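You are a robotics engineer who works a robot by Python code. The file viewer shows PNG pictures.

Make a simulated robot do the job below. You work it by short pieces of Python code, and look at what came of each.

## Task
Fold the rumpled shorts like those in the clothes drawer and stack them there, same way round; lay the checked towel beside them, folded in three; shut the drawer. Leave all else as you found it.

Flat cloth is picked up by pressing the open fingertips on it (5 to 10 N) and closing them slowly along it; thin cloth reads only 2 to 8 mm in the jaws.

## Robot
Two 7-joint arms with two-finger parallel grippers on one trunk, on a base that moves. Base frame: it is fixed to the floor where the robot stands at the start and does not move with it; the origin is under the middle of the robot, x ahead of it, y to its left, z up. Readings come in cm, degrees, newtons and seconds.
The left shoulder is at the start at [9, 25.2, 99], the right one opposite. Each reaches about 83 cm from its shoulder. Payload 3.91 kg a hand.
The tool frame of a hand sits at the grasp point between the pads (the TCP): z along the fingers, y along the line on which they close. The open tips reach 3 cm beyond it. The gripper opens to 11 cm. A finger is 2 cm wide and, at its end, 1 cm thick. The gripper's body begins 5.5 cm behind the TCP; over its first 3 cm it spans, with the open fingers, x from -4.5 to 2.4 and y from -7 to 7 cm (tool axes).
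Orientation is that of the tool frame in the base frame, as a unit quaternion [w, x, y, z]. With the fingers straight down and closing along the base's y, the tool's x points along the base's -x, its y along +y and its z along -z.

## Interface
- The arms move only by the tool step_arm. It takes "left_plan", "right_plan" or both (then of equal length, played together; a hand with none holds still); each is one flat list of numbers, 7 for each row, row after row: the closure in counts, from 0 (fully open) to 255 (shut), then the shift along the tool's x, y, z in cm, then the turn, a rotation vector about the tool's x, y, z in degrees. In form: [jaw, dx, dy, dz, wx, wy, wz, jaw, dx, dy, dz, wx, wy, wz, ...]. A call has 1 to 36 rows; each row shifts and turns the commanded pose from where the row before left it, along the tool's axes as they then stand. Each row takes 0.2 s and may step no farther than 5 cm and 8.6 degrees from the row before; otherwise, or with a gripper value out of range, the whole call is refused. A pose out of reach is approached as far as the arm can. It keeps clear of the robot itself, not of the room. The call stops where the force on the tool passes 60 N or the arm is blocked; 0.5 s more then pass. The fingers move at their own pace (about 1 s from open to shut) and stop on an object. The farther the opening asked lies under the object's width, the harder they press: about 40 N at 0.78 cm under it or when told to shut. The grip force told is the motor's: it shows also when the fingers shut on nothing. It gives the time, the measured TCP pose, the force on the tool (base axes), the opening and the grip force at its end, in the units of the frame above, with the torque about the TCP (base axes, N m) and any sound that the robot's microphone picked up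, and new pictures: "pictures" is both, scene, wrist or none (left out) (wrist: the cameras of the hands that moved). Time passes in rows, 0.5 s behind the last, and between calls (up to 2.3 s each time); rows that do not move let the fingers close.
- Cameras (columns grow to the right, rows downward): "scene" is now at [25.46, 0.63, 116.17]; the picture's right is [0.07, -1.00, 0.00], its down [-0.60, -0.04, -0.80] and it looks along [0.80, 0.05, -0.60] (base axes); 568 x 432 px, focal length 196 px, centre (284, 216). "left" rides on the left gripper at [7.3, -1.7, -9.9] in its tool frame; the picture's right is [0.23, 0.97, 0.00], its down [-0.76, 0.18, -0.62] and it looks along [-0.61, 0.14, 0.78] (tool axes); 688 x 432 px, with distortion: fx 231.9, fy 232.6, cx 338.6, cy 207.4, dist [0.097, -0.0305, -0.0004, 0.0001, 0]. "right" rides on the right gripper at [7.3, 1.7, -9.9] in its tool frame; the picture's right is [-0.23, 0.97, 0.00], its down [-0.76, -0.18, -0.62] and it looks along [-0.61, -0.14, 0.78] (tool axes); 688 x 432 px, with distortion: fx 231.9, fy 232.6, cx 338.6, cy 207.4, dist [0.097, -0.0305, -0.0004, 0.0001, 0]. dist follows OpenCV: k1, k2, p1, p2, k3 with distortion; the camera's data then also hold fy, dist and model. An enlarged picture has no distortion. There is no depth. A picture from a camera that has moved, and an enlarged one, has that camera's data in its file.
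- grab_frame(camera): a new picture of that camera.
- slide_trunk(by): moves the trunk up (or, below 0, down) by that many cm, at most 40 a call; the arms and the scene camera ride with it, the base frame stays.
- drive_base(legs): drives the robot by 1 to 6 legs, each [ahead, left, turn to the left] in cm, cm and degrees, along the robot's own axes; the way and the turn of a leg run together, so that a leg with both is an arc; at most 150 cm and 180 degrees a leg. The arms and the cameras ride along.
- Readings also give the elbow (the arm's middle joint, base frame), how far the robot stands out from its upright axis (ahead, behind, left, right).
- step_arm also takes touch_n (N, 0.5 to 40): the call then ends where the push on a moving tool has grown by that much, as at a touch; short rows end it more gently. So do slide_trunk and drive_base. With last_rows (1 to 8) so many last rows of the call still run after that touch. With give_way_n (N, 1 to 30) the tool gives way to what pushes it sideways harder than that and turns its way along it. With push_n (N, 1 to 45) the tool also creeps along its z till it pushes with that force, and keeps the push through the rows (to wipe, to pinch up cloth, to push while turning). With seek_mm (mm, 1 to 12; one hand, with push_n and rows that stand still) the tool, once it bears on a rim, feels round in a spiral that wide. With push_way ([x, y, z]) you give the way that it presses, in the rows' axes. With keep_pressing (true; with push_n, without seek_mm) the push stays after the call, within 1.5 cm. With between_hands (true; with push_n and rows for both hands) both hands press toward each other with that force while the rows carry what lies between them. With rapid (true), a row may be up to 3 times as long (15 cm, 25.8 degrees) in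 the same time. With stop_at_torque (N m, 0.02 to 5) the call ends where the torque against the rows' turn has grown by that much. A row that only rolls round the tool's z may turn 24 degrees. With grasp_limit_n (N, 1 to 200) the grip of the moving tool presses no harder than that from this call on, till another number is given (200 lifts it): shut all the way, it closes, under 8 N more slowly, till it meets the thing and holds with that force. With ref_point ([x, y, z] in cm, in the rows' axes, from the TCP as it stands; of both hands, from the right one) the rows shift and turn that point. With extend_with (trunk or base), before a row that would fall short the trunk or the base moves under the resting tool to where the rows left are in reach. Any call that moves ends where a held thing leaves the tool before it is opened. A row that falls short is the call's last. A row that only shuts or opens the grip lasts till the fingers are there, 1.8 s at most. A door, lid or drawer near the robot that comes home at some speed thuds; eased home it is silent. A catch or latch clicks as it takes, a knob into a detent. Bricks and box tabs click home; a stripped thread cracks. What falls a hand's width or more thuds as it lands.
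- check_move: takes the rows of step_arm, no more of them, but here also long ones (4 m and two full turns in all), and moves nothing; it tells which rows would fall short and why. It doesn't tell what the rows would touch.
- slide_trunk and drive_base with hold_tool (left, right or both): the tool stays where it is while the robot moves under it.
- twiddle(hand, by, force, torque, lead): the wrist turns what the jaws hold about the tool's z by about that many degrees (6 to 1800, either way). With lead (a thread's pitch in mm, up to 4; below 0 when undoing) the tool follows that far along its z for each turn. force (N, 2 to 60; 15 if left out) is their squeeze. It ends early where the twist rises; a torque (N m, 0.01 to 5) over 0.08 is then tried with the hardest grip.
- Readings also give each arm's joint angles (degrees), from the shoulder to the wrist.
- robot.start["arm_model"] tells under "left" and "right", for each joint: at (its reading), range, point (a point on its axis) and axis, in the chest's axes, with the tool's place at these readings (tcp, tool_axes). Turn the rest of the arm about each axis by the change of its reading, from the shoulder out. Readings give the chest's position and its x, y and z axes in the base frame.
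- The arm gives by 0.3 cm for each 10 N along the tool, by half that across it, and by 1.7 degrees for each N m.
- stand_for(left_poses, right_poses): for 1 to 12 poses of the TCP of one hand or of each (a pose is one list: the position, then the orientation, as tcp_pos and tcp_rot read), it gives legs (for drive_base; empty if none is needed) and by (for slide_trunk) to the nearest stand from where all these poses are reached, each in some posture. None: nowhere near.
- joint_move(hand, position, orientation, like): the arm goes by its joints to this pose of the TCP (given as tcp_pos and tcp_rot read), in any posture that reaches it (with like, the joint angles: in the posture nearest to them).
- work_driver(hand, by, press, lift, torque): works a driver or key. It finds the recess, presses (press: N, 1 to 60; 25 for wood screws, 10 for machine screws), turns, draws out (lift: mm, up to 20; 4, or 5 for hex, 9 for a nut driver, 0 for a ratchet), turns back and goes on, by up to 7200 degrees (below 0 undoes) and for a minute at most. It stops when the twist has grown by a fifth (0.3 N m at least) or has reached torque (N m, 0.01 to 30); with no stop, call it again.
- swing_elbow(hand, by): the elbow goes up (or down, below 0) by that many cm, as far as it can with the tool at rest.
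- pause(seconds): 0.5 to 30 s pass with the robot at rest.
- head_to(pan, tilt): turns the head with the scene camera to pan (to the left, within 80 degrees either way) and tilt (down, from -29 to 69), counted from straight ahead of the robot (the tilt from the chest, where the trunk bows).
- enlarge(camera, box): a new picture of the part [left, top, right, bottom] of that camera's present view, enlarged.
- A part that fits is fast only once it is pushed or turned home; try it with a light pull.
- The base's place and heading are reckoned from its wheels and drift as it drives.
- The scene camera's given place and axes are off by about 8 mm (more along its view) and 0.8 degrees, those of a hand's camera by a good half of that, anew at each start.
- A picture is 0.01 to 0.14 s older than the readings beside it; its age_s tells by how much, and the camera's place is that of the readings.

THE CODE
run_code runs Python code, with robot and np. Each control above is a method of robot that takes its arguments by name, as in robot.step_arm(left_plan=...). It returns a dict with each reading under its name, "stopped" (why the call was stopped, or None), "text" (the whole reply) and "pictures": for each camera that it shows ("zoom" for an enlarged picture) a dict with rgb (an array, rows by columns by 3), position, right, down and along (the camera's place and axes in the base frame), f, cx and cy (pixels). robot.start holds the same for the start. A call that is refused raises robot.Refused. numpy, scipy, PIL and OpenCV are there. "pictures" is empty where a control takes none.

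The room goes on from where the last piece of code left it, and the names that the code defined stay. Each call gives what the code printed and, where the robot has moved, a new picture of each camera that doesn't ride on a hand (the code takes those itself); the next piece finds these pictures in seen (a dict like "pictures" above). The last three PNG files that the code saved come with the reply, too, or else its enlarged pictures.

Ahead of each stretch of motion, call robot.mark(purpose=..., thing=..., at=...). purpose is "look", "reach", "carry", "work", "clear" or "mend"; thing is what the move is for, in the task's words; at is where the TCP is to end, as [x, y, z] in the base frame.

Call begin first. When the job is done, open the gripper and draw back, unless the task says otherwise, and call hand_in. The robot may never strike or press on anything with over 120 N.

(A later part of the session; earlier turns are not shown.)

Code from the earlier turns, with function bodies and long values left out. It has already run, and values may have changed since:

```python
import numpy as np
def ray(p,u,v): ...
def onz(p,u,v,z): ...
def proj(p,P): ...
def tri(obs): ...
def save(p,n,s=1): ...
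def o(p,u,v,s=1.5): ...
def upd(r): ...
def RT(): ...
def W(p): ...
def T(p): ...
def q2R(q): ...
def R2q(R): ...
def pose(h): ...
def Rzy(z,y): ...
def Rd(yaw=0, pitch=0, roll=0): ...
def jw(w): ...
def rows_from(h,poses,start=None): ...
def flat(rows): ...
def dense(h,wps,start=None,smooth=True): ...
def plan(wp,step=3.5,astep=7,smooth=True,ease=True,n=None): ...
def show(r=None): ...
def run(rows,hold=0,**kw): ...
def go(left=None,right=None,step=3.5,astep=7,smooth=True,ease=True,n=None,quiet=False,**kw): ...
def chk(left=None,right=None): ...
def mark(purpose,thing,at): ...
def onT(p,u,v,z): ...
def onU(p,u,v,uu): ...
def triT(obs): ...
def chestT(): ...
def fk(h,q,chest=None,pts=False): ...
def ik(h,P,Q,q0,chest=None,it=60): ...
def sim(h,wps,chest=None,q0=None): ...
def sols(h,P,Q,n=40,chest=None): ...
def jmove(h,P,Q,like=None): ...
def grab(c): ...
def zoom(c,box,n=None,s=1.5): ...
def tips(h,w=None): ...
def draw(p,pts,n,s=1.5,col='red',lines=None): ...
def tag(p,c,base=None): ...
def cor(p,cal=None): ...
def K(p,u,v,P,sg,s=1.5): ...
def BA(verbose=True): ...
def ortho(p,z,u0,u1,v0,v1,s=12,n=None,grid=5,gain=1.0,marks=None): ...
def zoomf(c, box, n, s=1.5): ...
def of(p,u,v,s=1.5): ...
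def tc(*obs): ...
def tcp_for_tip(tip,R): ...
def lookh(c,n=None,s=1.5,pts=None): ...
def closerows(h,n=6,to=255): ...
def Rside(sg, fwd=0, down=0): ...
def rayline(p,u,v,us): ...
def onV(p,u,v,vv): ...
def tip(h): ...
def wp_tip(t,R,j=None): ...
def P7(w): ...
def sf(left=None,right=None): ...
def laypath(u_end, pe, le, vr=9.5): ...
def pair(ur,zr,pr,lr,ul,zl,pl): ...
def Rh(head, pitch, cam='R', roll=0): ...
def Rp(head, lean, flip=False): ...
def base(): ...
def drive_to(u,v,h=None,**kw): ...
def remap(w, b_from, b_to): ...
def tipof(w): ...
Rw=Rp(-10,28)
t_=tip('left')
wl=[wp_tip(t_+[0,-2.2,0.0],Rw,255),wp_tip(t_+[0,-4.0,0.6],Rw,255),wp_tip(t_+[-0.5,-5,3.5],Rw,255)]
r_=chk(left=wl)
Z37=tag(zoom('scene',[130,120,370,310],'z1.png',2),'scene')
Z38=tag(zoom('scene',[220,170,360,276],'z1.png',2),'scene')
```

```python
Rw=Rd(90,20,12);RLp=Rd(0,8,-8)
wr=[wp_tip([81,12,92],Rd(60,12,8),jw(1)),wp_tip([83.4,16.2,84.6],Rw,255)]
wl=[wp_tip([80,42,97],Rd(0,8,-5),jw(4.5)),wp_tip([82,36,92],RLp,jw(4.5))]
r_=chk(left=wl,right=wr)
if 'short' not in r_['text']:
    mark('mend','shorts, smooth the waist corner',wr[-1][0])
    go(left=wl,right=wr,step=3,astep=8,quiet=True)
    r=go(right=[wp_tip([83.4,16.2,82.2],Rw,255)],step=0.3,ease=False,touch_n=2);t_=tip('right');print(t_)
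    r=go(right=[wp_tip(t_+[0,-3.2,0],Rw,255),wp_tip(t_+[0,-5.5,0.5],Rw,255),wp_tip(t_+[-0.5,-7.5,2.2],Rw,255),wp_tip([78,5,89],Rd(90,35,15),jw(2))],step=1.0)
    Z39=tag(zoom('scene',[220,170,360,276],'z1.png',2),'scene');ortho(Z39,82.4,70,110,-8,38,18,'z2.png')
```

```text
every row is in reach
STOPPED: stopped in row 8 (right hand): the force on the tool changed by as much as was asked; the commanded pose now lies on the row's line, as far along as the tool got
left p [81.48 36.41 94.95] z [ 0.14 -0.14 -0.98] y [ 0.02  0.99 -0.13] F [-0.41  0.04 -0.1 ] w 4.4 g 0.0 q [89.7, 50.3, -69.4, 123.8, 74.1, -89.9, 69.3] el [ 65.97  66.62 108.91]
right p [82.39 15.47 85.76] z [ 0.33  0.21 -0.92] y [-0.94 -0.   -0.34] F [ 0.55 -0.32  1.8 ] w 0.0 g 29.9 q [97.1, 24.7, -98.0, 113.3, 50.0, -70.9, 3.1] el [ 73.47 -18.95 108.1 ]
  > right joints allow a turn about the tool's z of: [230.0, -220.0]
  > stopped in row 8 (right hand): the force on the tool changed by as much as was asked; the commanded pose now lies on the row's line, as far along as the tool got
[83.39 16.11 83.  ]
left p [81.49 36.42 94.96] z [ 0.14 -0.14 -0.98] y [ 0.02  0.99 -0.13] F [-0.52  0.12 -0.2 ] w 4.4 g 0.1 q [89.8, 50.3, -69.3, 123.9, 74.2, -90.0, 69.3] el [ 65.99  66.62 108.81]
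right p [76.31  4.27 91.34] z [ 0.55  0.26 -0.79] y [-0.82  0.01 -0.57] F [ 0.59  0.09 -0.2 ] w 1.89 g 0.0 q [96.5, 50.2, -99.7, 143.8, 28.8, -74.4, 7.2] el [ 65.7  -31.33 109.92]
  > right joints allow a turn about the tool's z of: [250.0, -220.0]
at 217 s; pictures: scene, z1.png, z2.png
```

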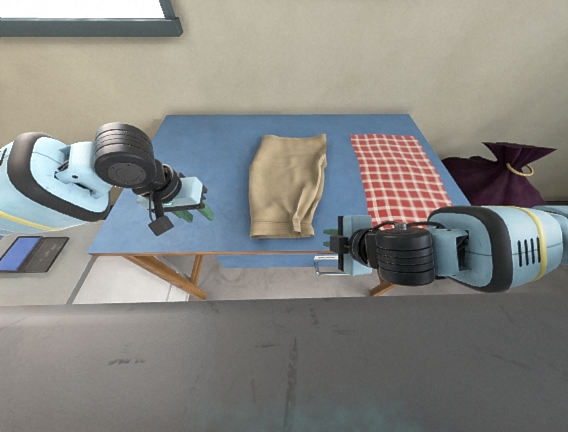

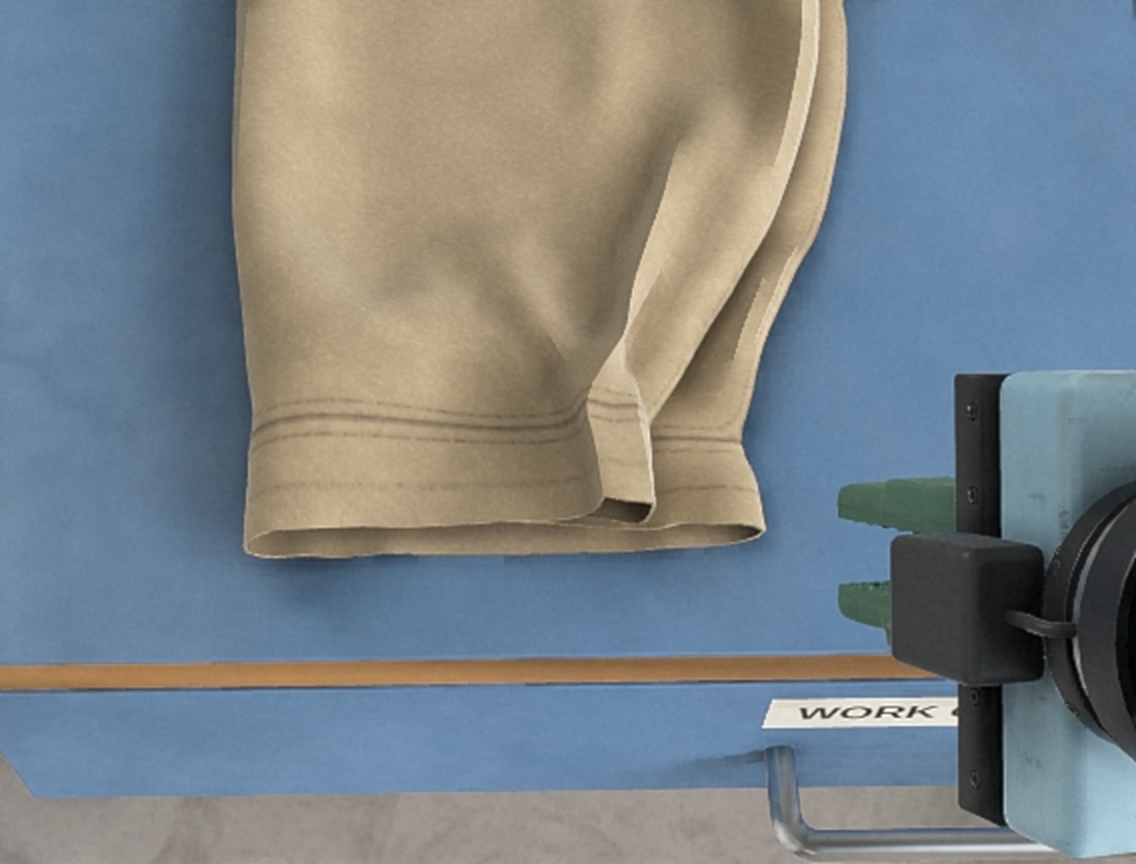

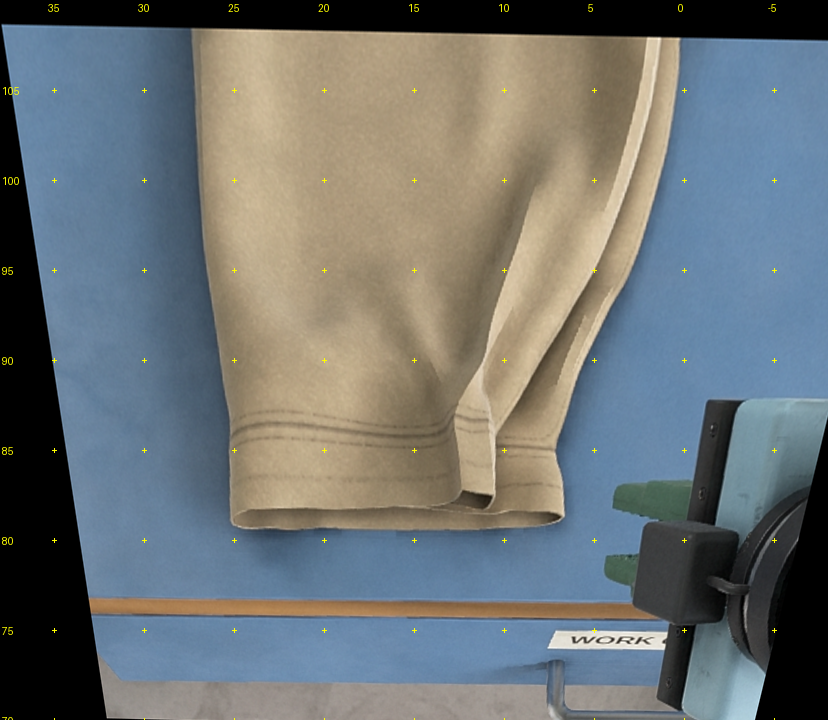

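```python
RLp=Rd(0,5,-8);PL=np.array([84.3,23.7,82.5])
r_=chk(left=[wp_tip(PL+[0,1,3],RLp),wp_tip(PL,RLp),wp_tip(PL+[-9,1.5,1],RLp)])
if 'short' not in r_['text']:
    mark('reach','shorts waist',PL+[0,0,3])
    go(left=[wp_tip(PL+[-0.5,2,4.5],RLp,jw(4.8)),wp_tip(PL+[0,0,1.3],RLp,jw(4.8))],step=2.5,quiet=True)
    r=go(left=[wp_tip(PL+[0,0,-0.8],RLp,jw(4.8))],step=0.3,ease=False,touch_n=3);print(tip('left'))
    mark('work','shorts waist',PL+[0,0,3])
    r=run({'left':closerows('left',8)+[[255,0,0,0,0,0,0]]});show(r)
    L40=lookh('left')
```

```text
every row is in reach
STOPPED: stopped in row 6 (left hand): the force on the tool changed by as much as was asked; the commanded pose now lies on the row's line, as far along as the tool got
left p [84.02 24.15 85.47] z [ 0.09 -0.14 -0.99] y [ 0.    0.99 -0.14] F [-0.41  0.04  0.7 ] w 4.7 g 0.0 q [84.4, 27.7, -77.7, 105.0, 62.5, -85.4, 74.1] el [ 71.28  55.58 102.99]
right p [76.32  4.29 91.34] z [ 0.55  0.26 -0.79] y [-0.82  0.01 -0.57] F [ 0.82 -0.08  0.2 ] w 1.89 g 0.0 q [96.4, 50.2, -99.8, 143.6, 28.8, -74.3, 7.2] el [ 65.71 -31.23 109.98]
  > left joints allow a turn about the tool's z of: [250.0, -120.0]
  > stopped in row 6 (left hand): the force on the tool changed by as much as was asked; the commanded pose now lies on the row's line, as far along as the tool got
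[84.29 23.73 82.51]
left p [84.01 24.23 85.58] z [ 0.09 -0.14 -0.99] y [ 0.    0.99 -0.14] F [-0.36  1.06  4.5 ] w 0.78 g 12.2 q [84.5, 27.7, -77.7, 105.3, 62.3, -85.6, 74.2] el [ 71.27  55.68 102.99]
right p [76.31  4.3  91.36] z [ 0.55  0.26 -0.79] y [-0.82  0.01 -0.57] F [ 0.79  0.12 -0.2 ] w 1.89 g 0.0 q [96.4, 50.2, -99.8, 143.6, 28.8, -74.3, 7.2] el [ 65.71 -31.23 109.98]
  > left joints allow a turn about the tool's z of: [250.0, -120.0]
at 228 s; pictures: scene, l.png
```

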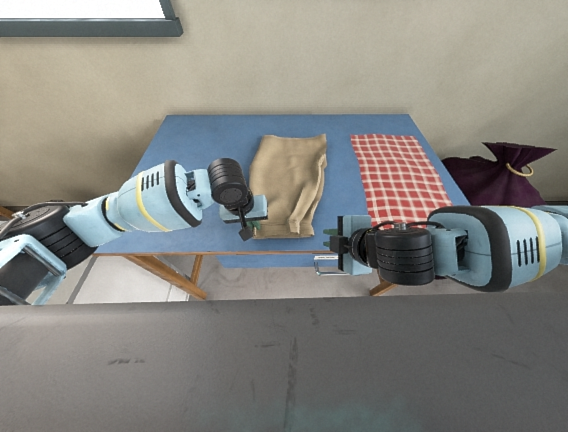

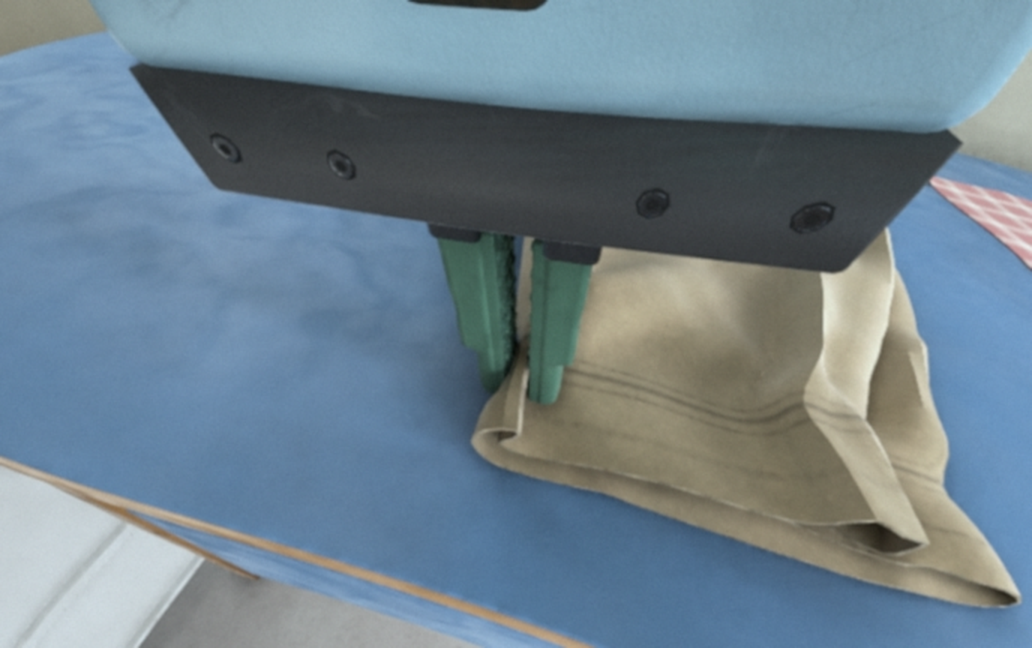

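```python
t_=tip('left')
mark('work','shorts',t_+[-9,1.5,3.5])
r=go(left=[wp_tip(t_+[-1.2,0.3,0.5],RLp,255),wp_tip(t_+[-9.3,2.0,0.6],RLp,255)],step=1.3)
Z41=tag(zoom('scene',[200,130,380,276],'z1.png',2),'scene');ortho(Z41,82.4,66,126,-8,38,14,'z2.png')
R41=tag(grab('right'),'right');save(R41,'r.png',1.5)
```

```text
left p [74.78 26.22 86.1 ] z [ 0.08 -0.14 -0.99] y [ 0.01  0.99 -0.14] F [ 0.98 -0.46 -0.6 ] w 0.67 g 7.0 q [80.8, 34.7, -79.7, 125.3, 58.9, -89.3, 86.1] el [ 68.81  59.27 102.1 ]
right p [76.34  4.28 91.35] z [ 0.55  0.26 -0.79] y [-0.82  0.01 -0.57] F [ 0.78  0.22 -0.1 ] w 1.89 g 0.1 q [96.5, 50.2, -99.7, 143.7, 28.9, -74.4, 7.2] el [ 65.71 -31.23 109.98]
  > left joints allow a turn about the tool's z of: [290.0, -110.0]
at 231 s; pictures: scene, z1.png, z2.png, r.png
```

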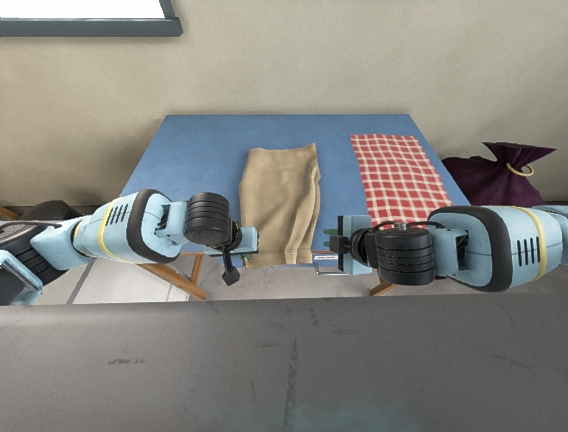

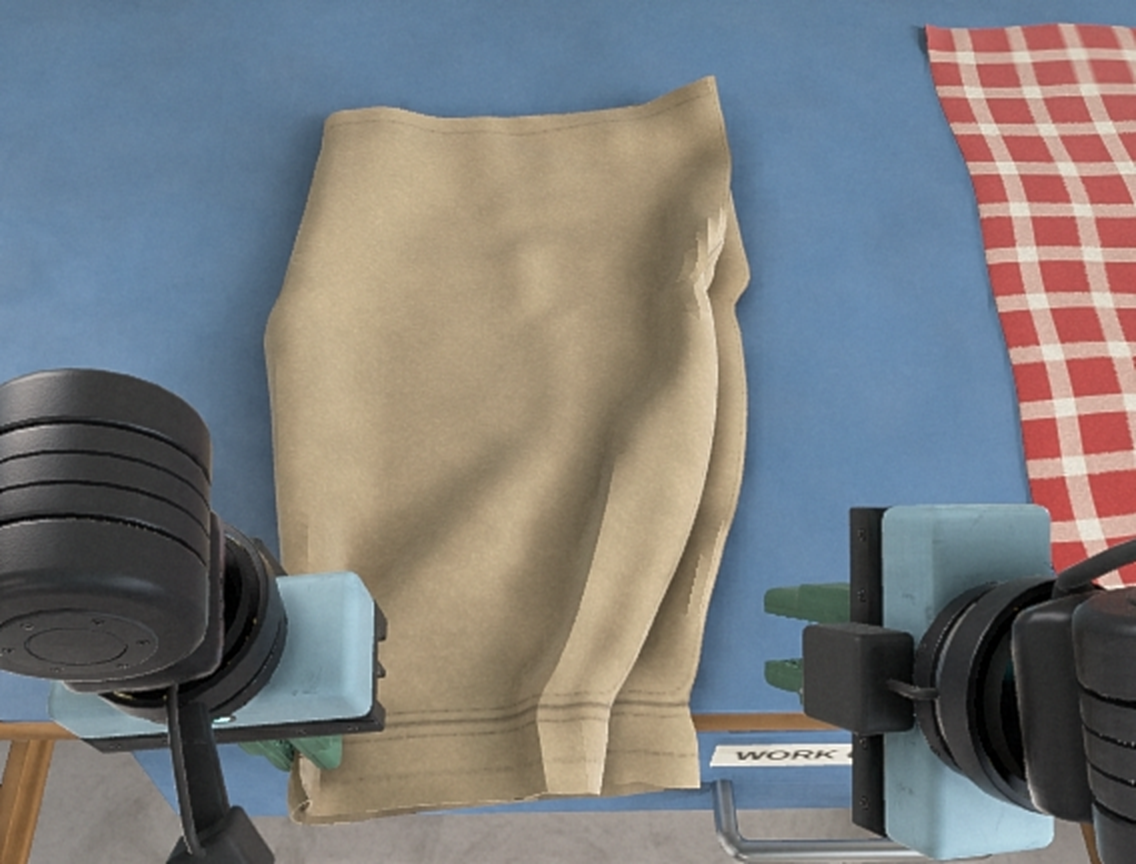

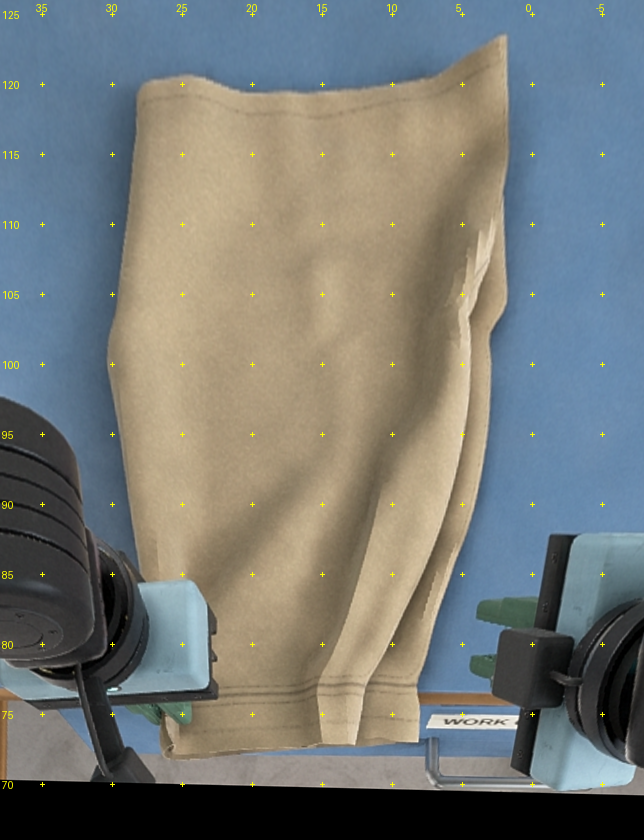

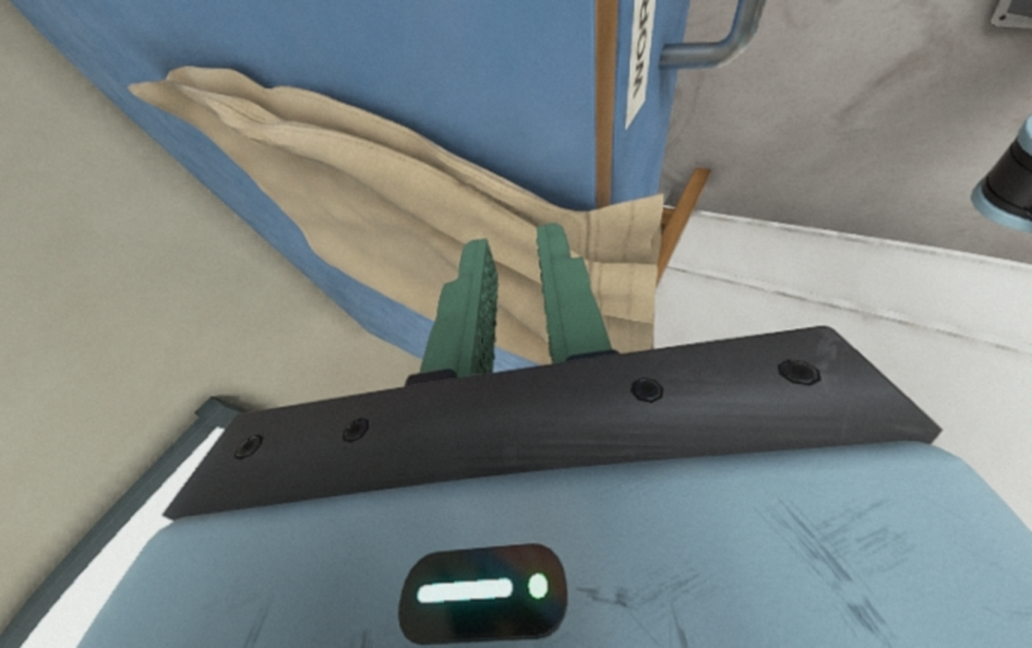

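```python
t_=tip('left')
go(left=[wp_tip(t_+[-1.4,0,-0.4],RLp,255)],step=0.7,quiet=True)
mark('clear','shorts',t_+[-3,3,9])
t_=tip('left')
go(left=[wp_tip(t_+[0,0.3,0.2],RLp,jw(2.6)),wp_tip(t_+[-0.3,0.8,3],RLp,jw(3)),wp_tip(t_+[0,3,7],Rd(-35,15,-12),jw(3.8))],step=1.5,quiet=True)
mark('reach','shorts waistband',[67,29,93])
drive_to(29,18.5,0)
RCl,RCr=Rd(-90,48,-18),Rd(90,48,18)
chk(left=[wp_tip([68.5,25.5,83],RCl),wp_tip([75,24.5,82.3],RCl)],right=[wp_tip([68.5,12,83],RCr),wp_tip([75,13.2,82.3],RCr)])
Z42=tag(zoom('scene',[200,110,380,246],'z1.png',2),'scene');ortho(Z42,82.4,66,126,-8,38,14,'z2.png')
```

```text
left p [63.64 30.24 92.62] z [ 0.26 -0.2  -0.94] y [ 0.59  0.81 -0.01] F [-0.71 -0.01  0.2 ] w 3.77 g 0.1 q [88.6, 44.3, -80.7, 141.5, 57.0, -87.7, 57.6] el [ 58.38  64.78 106.91]
right p [67.34  5.18 91.37] z [ 0.55  0.26 -0.79] y [-0.82 -0.   -0.57] F [ 0.46  0.27 -0.2 ] w 1.89 g 0.1 q [96.4, 50.1, -99.8, 143.6, 28.8, -74.3, 7.2] el [ 57.08 -30.4  110.  ]
base [29.22 18.74  0.  ]
every row is in reach
at 235 s; pictures: scene, z1.png, z2.png
```

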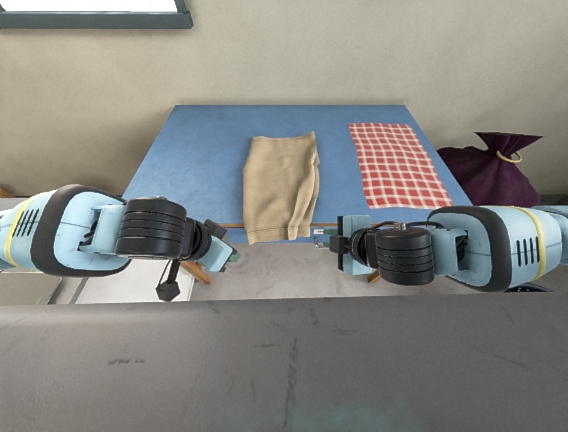

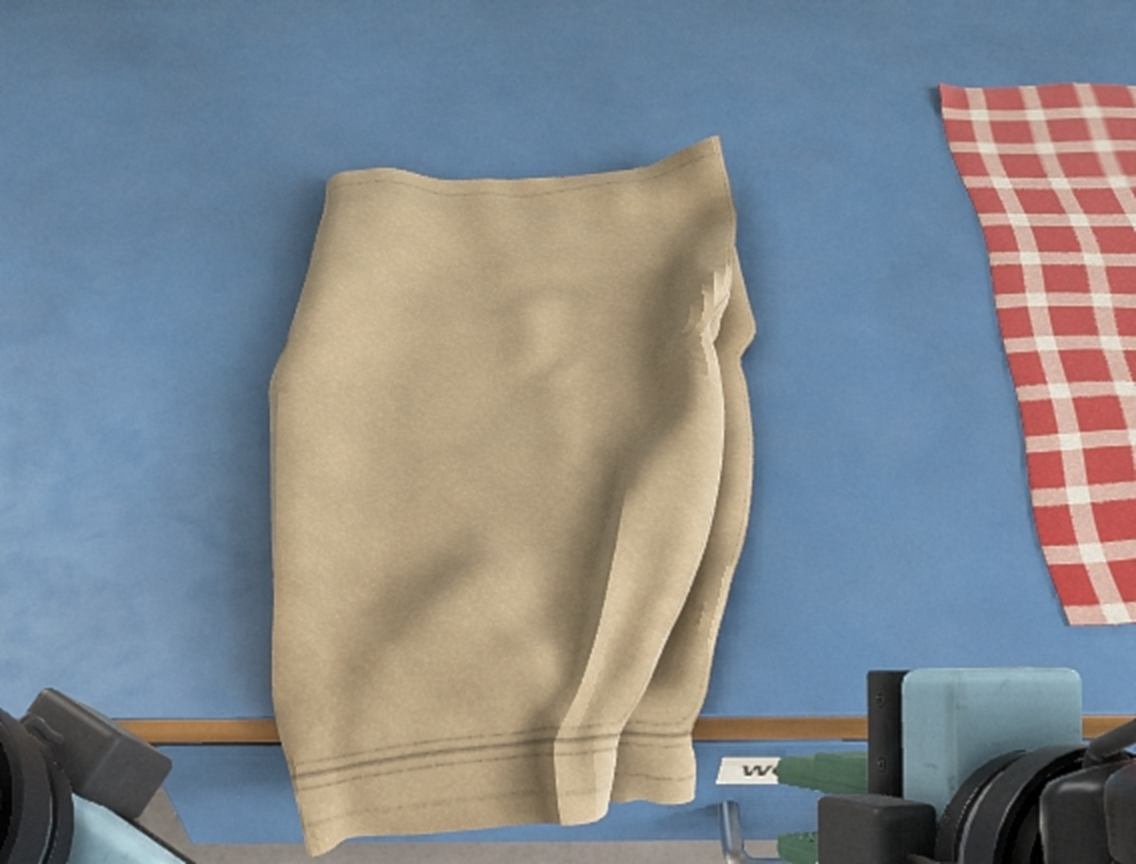

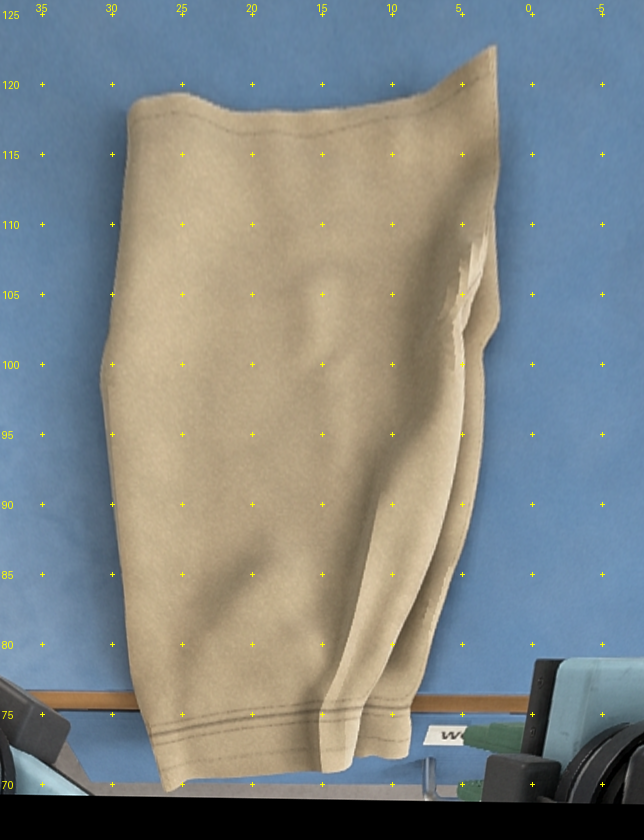

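```python
wl=[wp_tip([66.5,26,82.5],RCl,jw(4.4))];wr=[wp_tip([66.5,11.5,82.5],RCr,jw(4.4))]
r_=chk(left=wl,right=wr)
if 'short' not in r_['text']:
    mark('reach','shorts waistband',[73,24.5,84])
    go(left=wl,right=wr,step=2.5,astep=7)
    L43=tag(grab('left'),'left');save(L43,'l.png',1.5);R43=tag(grab('right'),'right');save(R43,'r.png',1.5)
```

```text
every row is in reach
left p [64.36 26.95 84.37] z [ 0.71 -0.31 -0.64] y [ 0.67 -0.01  0.75] F [-0.36  0.35  0.3 ] w 4.4 g 0.0 q [87.7, 36.9, -117.3, 138.1, -7.1, -81.5, 21.1] el [ 59.48  61.5  103.89]
right p [64.41 10.54 84.39] z [ 0.7   0.31 -0.64] y [-0.67 -0.   -0.74] F [0.81 0.02 0.  ] w 4.29 g 0.0 q [80.3, 38.1, -109.2, 137.5, -7.2, -81.0, 14.6] el [ 57.51 -25.08 101.3 ]
  > left joints allow a turn about the tool's z of: [230.0, -250.0]
  > right joints allow a turn about the tool's z of: [240.0, -230.0]
at 238 s; pictures: scene, l.png, r.png
```

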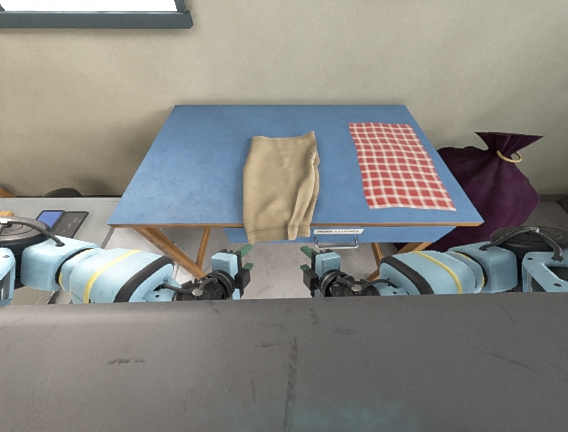

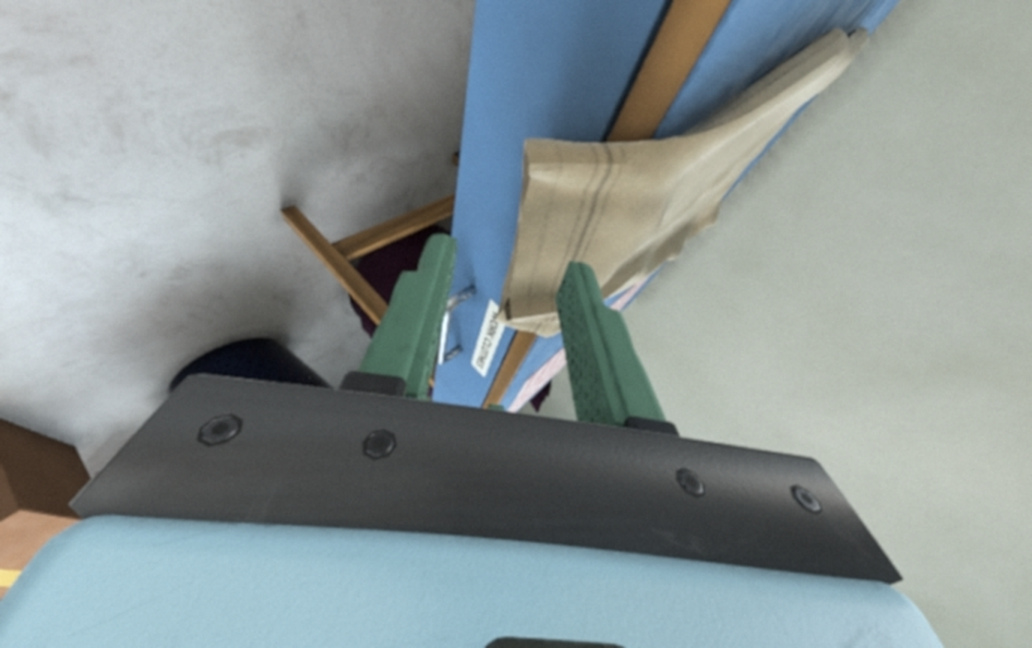

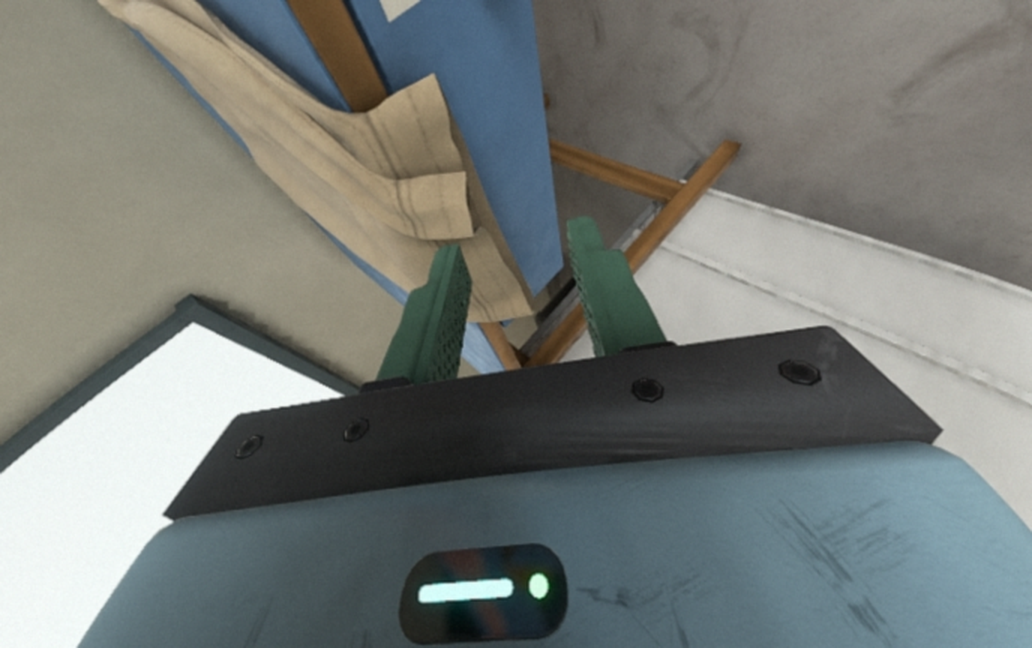

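```python
print('left corner',tc(o(L43,526,140),o(R43,535,313),o(Z42,312,855,2)))
print('right corner',tc(o(L43,500,322),o(R43,434,74),o(Z42,693,801,2)))
print('hump R',tc(o(R43,465,172),o(Z42,605,820,2)),'hump L',tc(o(R43,473,234),o(Z42,562,823,2)))
cl,cr=cor(L43),cor(R43)
print('edge top',onT(cl,657/1.5,135/1.5,81.85),onT(cr,345/1.5,100/1.5,81.85),onT(cr,290/1.5,5/1.5,81.85))
```

```text
left corner (array([72.01, 27.04, 77.86]), array([0.31, 0.58, 0.36]))
right corner (array([74.36,  8.08, 78.36]), array([0.12, 0.42, 0.34]))
hump R (array([73.1 , 12.36, 79.26]), array([0.58, 0.58])) hump L (array([71.93, 14.69, 81.01]), array([0.35, 0.35]))
edge top [76.24 28.61 81.85] [78.04  8.12 81.85] [78.    4.56 81.85]
at 238 s; pictures: none, as the robot has not moved
```

```python
RCl,RCr=Rd(-90,75,-18),Rd(90,75,18)
def by_lower(lo,R,w):
    y=R.as_matrix()[:,1];y=y if y[2]>0 else -y
    return wp_tip(np.array(lo,float)+y*w/2,R,jw(w) if w>0.9 else 255)
def scoop(v,ue,R,dv):
    return [by_lower([68.5,v+dv,76.6],R,8),by_lower([ue-0.4,v,76.9],R,8),by_lower([ue,v,79.3],R,5.6),by_lower([ue,v,80.7],R,3.6)]
wl=scoop(24.8,74.4,RCl,1.2);wr=scoop(13.0,75.3,RCr,-1.2)
r_=chk(left=wl,right=wr)
if 'short' not in r_['text']:
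    go(left=wl[:1],right=wr[:1],step=2,astep=6,quiet=True)
    r=go(left=wl[1:],right=wr[1:],step=0.8,touch_n=6)
    L44=tag(grab('left'),'left');save(L44,'l.png',1.5);R44=tag(grab('right'),'right');save(R44,'r.png',1.5)
```

```text
every row is in reach
left p [72.17 25.7  83.13] z [ 0.92 -0.31 -0.25] y [0.26 0.   0.97] F [-1.08  0.44 -0.4 ] w 3.4 g 0.0 q [83.9, 31.5, -120.6, 119.1, -36.0, -81.1, 25.8] el [ 59.78  58.78 101.49]
right p [73.01 11.97 83.13] z [ 0.92  0.31 -0.25] y [-0.26  0.   -0.97] F [0.69 0.1  0.1 ] w 3.55 g 0.2 q [78.4, 32.4, -112.9, 117.4, -36.5, -77.1, 20.5] el [ 58.21 -22.36  99.52]
  > left joints allow a turn about the tool's z of: [220.0, -250.0]
  > right joints allow a turn about the tool's z of: [250.0, -220.0]
at 244 s; pictures: scene, l.png, r.png
```

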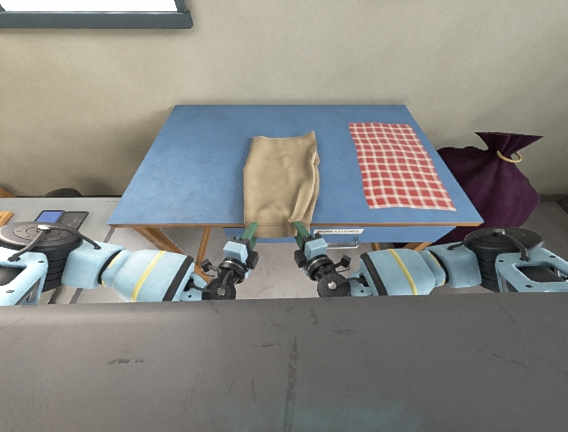

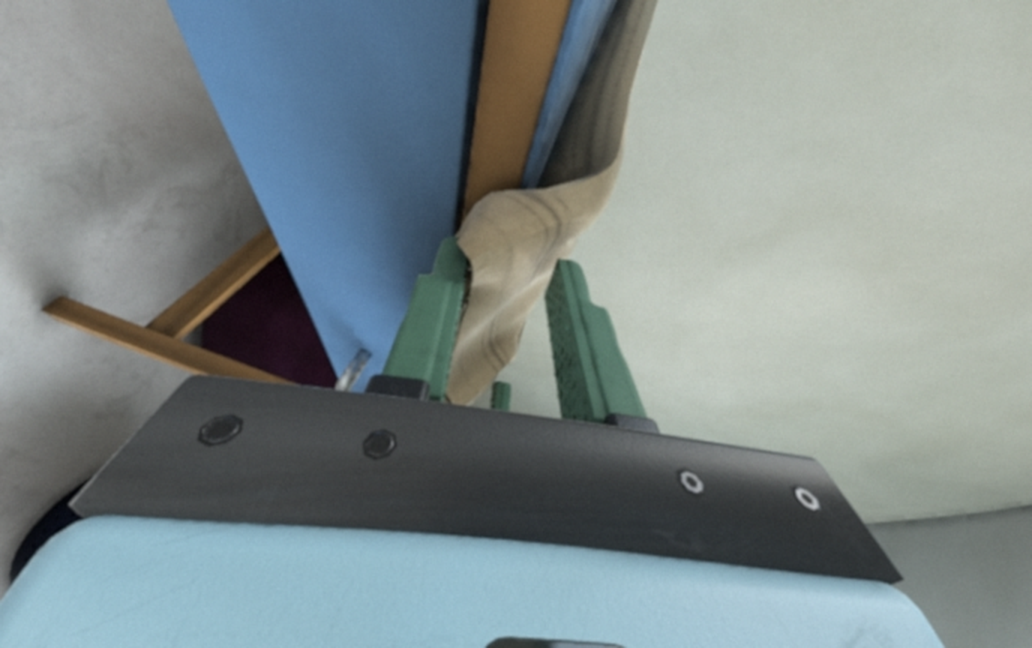

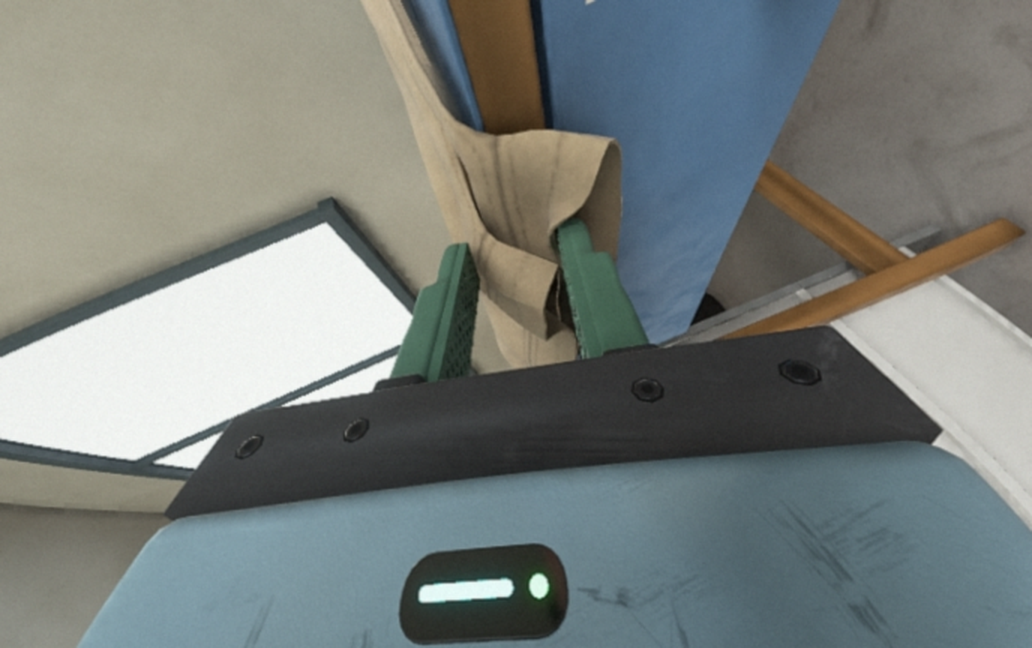

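```python
ZL44=tag(zoom('left',[260,90,440,280],'z1.png',1.6),'left');ZR44=tag(zoom('right',[280,60,460,260],'z2.png',1.6),'right')
Z44=tag(zoom('scene',[225,190,335,270],'z3.png',2),'scene')
```

```text
at 244 s; pictures: z1.png, z2.png, z3.png
```

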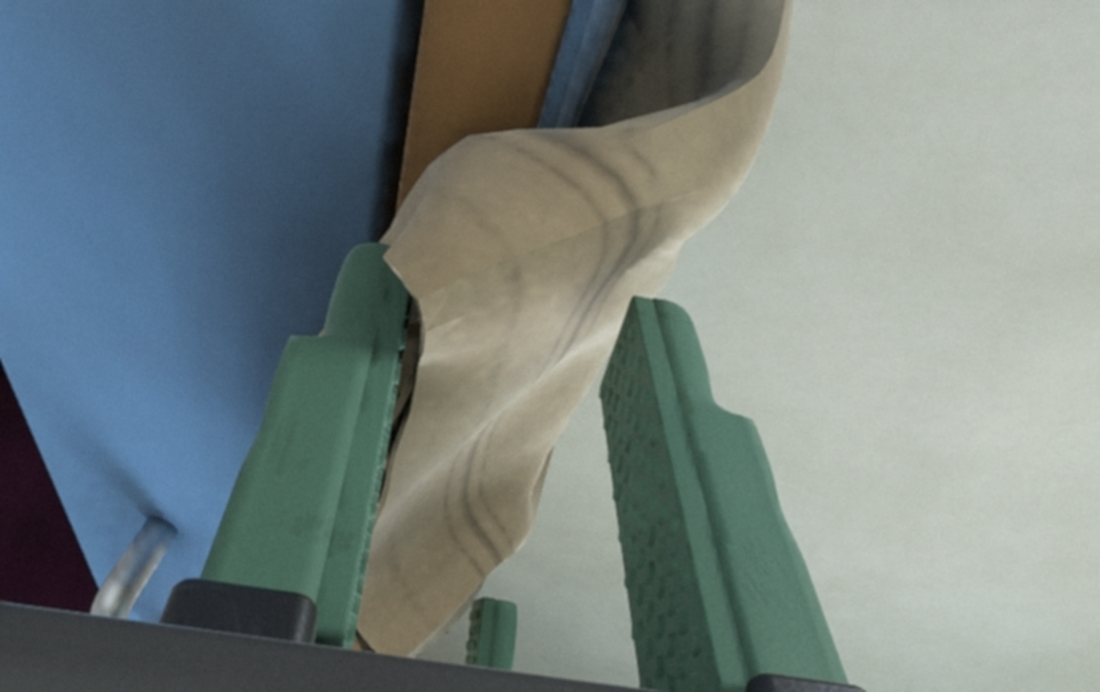

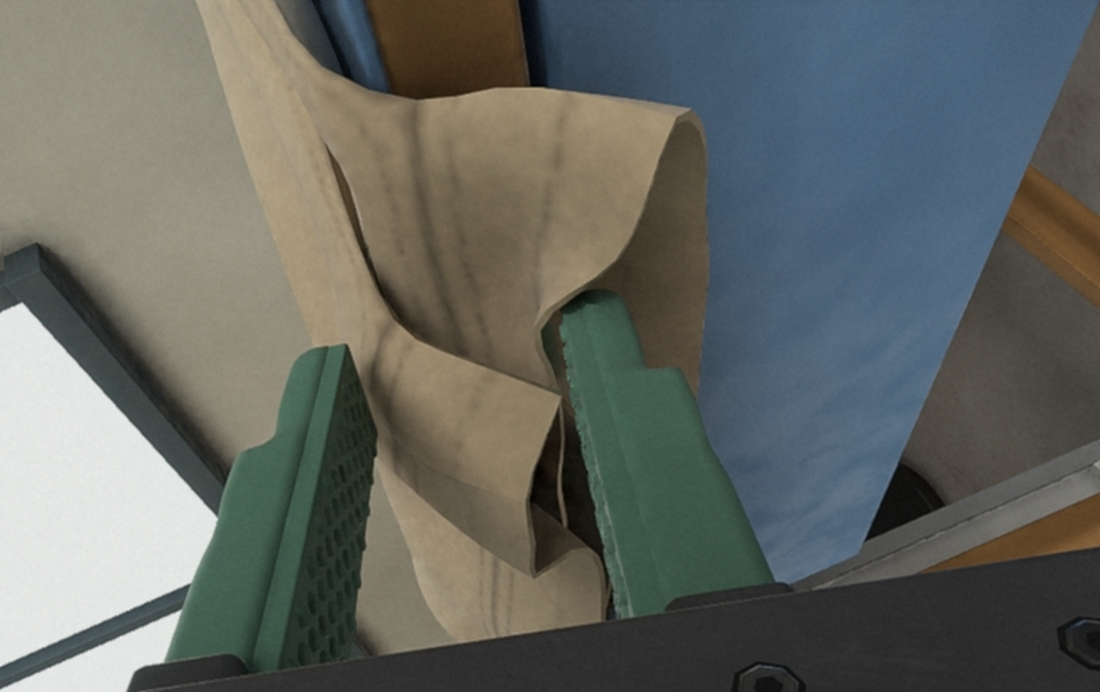

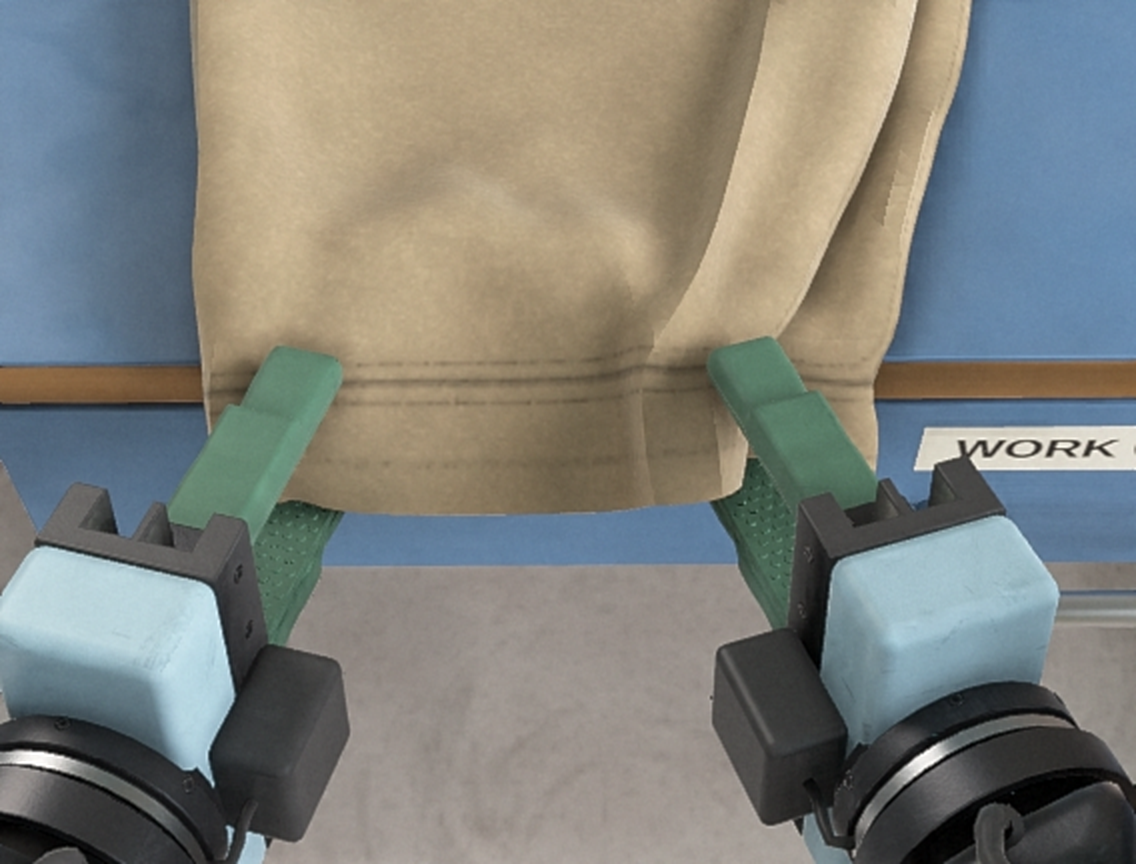

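```python
wl=[by_lower([73.5,24.8,81.9],RCl,3.6),by_lower([73.0,24.8,82.7],RCl,3.6),by_lower([75.3,24.6,82.7],RCl,3.4)]
wr=[by_lower([74.5,13.3,81.9],RCr,3.6),by_lower([74.0,13.5,82.7],RCr,3.6),by_lower([76.3,14.0,82.9],RCr,3.4)]
r=go(left=wl,right=wr,step=0.7,smooth=False,touch_n=6)
ZL45=tag(zoom('left',[260,90,440,280],'z1.png',1.3),'left');ZR45=tag(zoom('right',[280,60,460,260],'z2.png',1.3),'right')
Z45=tag(zoom('scene',[225,190,335,270],'z3.png',1.6),'scene')
```

```text
left p [73.   25.56 85.15] z [ 0.92 -0.3  -0.25] y [ 0.26 -0.    0.97] F [-1.52  0.68 -0.2 ] w 3.4 g 0.0 q [86.3, 31.9, -119.2, 121.4, -32.6, -81.6, 23.4] el [ 60.36  58.99 102.6 ]
right p [74.08 13.14 85.22] z [ 0.92  0.31 -0.25] y [-0.26  0.   -0.97] F [ 0.71  0.01 -0.1 ] w 3.55 g 0.2 q [80.7, 31.2, -111.0, 118.8, -32.6, -77.6, 18.1] el [ 59.31 -21.68 100.3 ]
  > left joints allow a turn about the tool's z of: [220.0, -250.0]
  > right joints allow a turn about the tool's z of: [250.0, -220.0]
at 247 s; pictures: scene, z1.png, z2.png, z3.png
```

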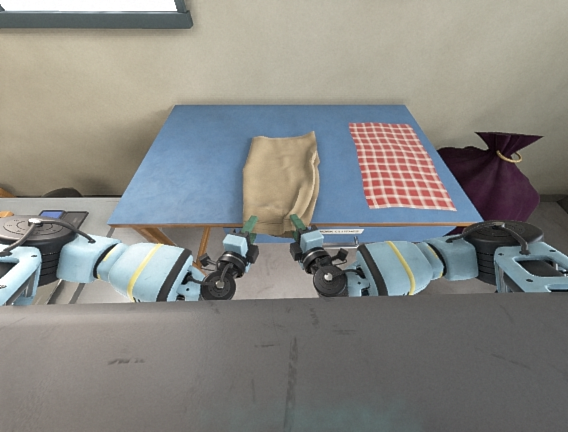

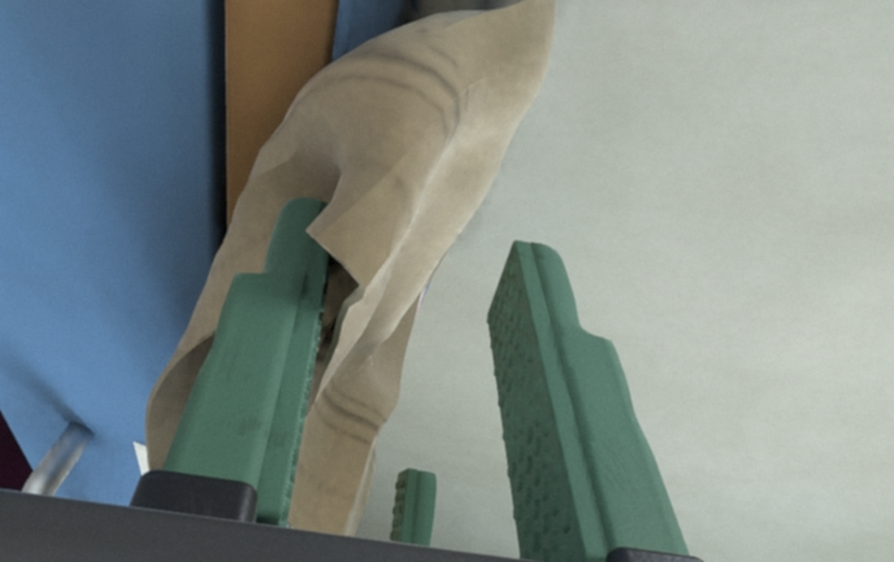

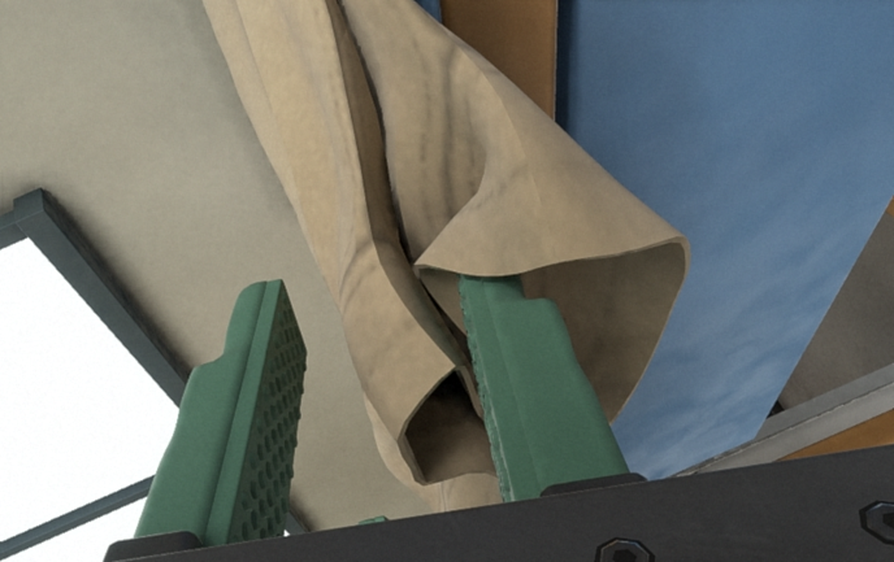

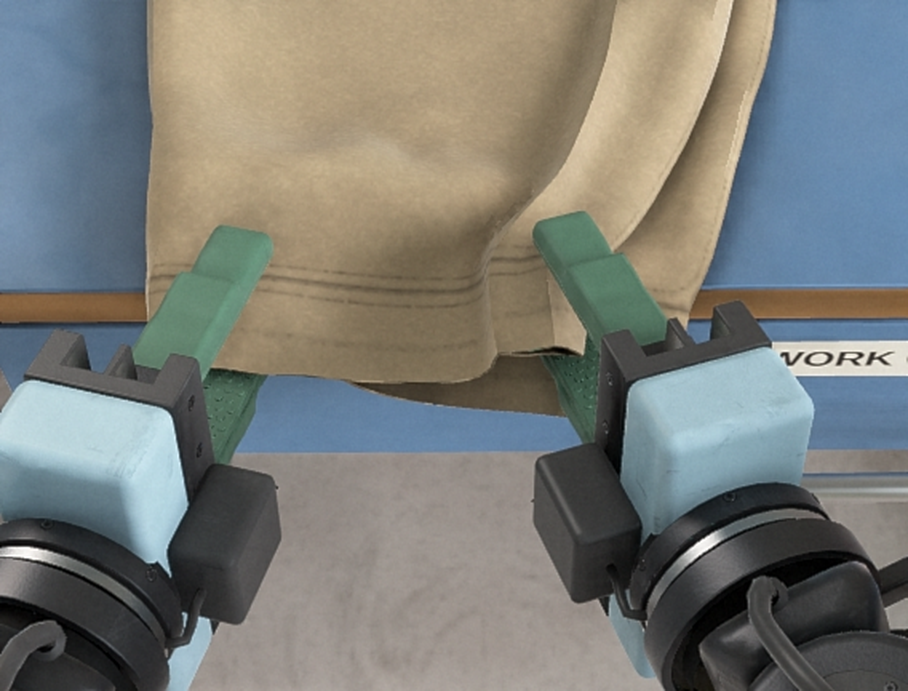

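```python
mark('work','shorts waistband',pose('left')[0])
r=run({'left':closerows('left',4)+[[255,0,0,0,0,0,0]],'right':closerows('right',4)+[[255,0,0,0,0,0,0]]});show(r)
tl0,tr0=tip('left'),tip('right');print(tl0,tr0)
def both(u,v,z,pitch,lean=18,j=255,du=0.6):
    return wp_tip([u,v+5.35,z],Rd(-90,pitch,-lean),j),wp_tip([u+du,v-5.35,z],Rd(90,pitch,lean),j)
up=[both(75.5,19.8,89,64),both(75.5,21,97,45),both(76,21.5,105,30)]
dn=[both(82,21.5,101,18),both(88,21.5,92,10),both(91,21.5,85.5,8)]
chk(left=[x[0] for x in up+dn],right=[x[1] for x in up+dn])
```

```text
left p [72.95 25.53 85.16] z [ 0.92 -0.3  -0.25] y [ 0.26 -0.    0.97] F [-1.41  0.6  -0.1 ] w 0.44 g 30.4 q [86.2, 31.9, -119.2, 121.5, -32.7, -81.6, 23.4] el [ 60.36  58.99 102.6 ]
right p [74.03 13.14 85.23] z [ 0.92  0.31 -0.25] y [-0.26 -0.   -0.97] F [ 0.89  0.13 -0.1 ] w 0.33 g 35.6 q [80.7, 31.2, -111.0, 118.9, -32.6, -77.7, 18.0] el [ 59.22 -21.7  100.32]
  > left joints allow a turn about the tool's z of: [220.0, -250.0]
  > right joints allow a turn about the tool's z of: [250.0, -220.0]
[75.72 24.62 84.41] [76.78 14.06 84.49]
every row is in reach
at 249 s; pictures: scene
```

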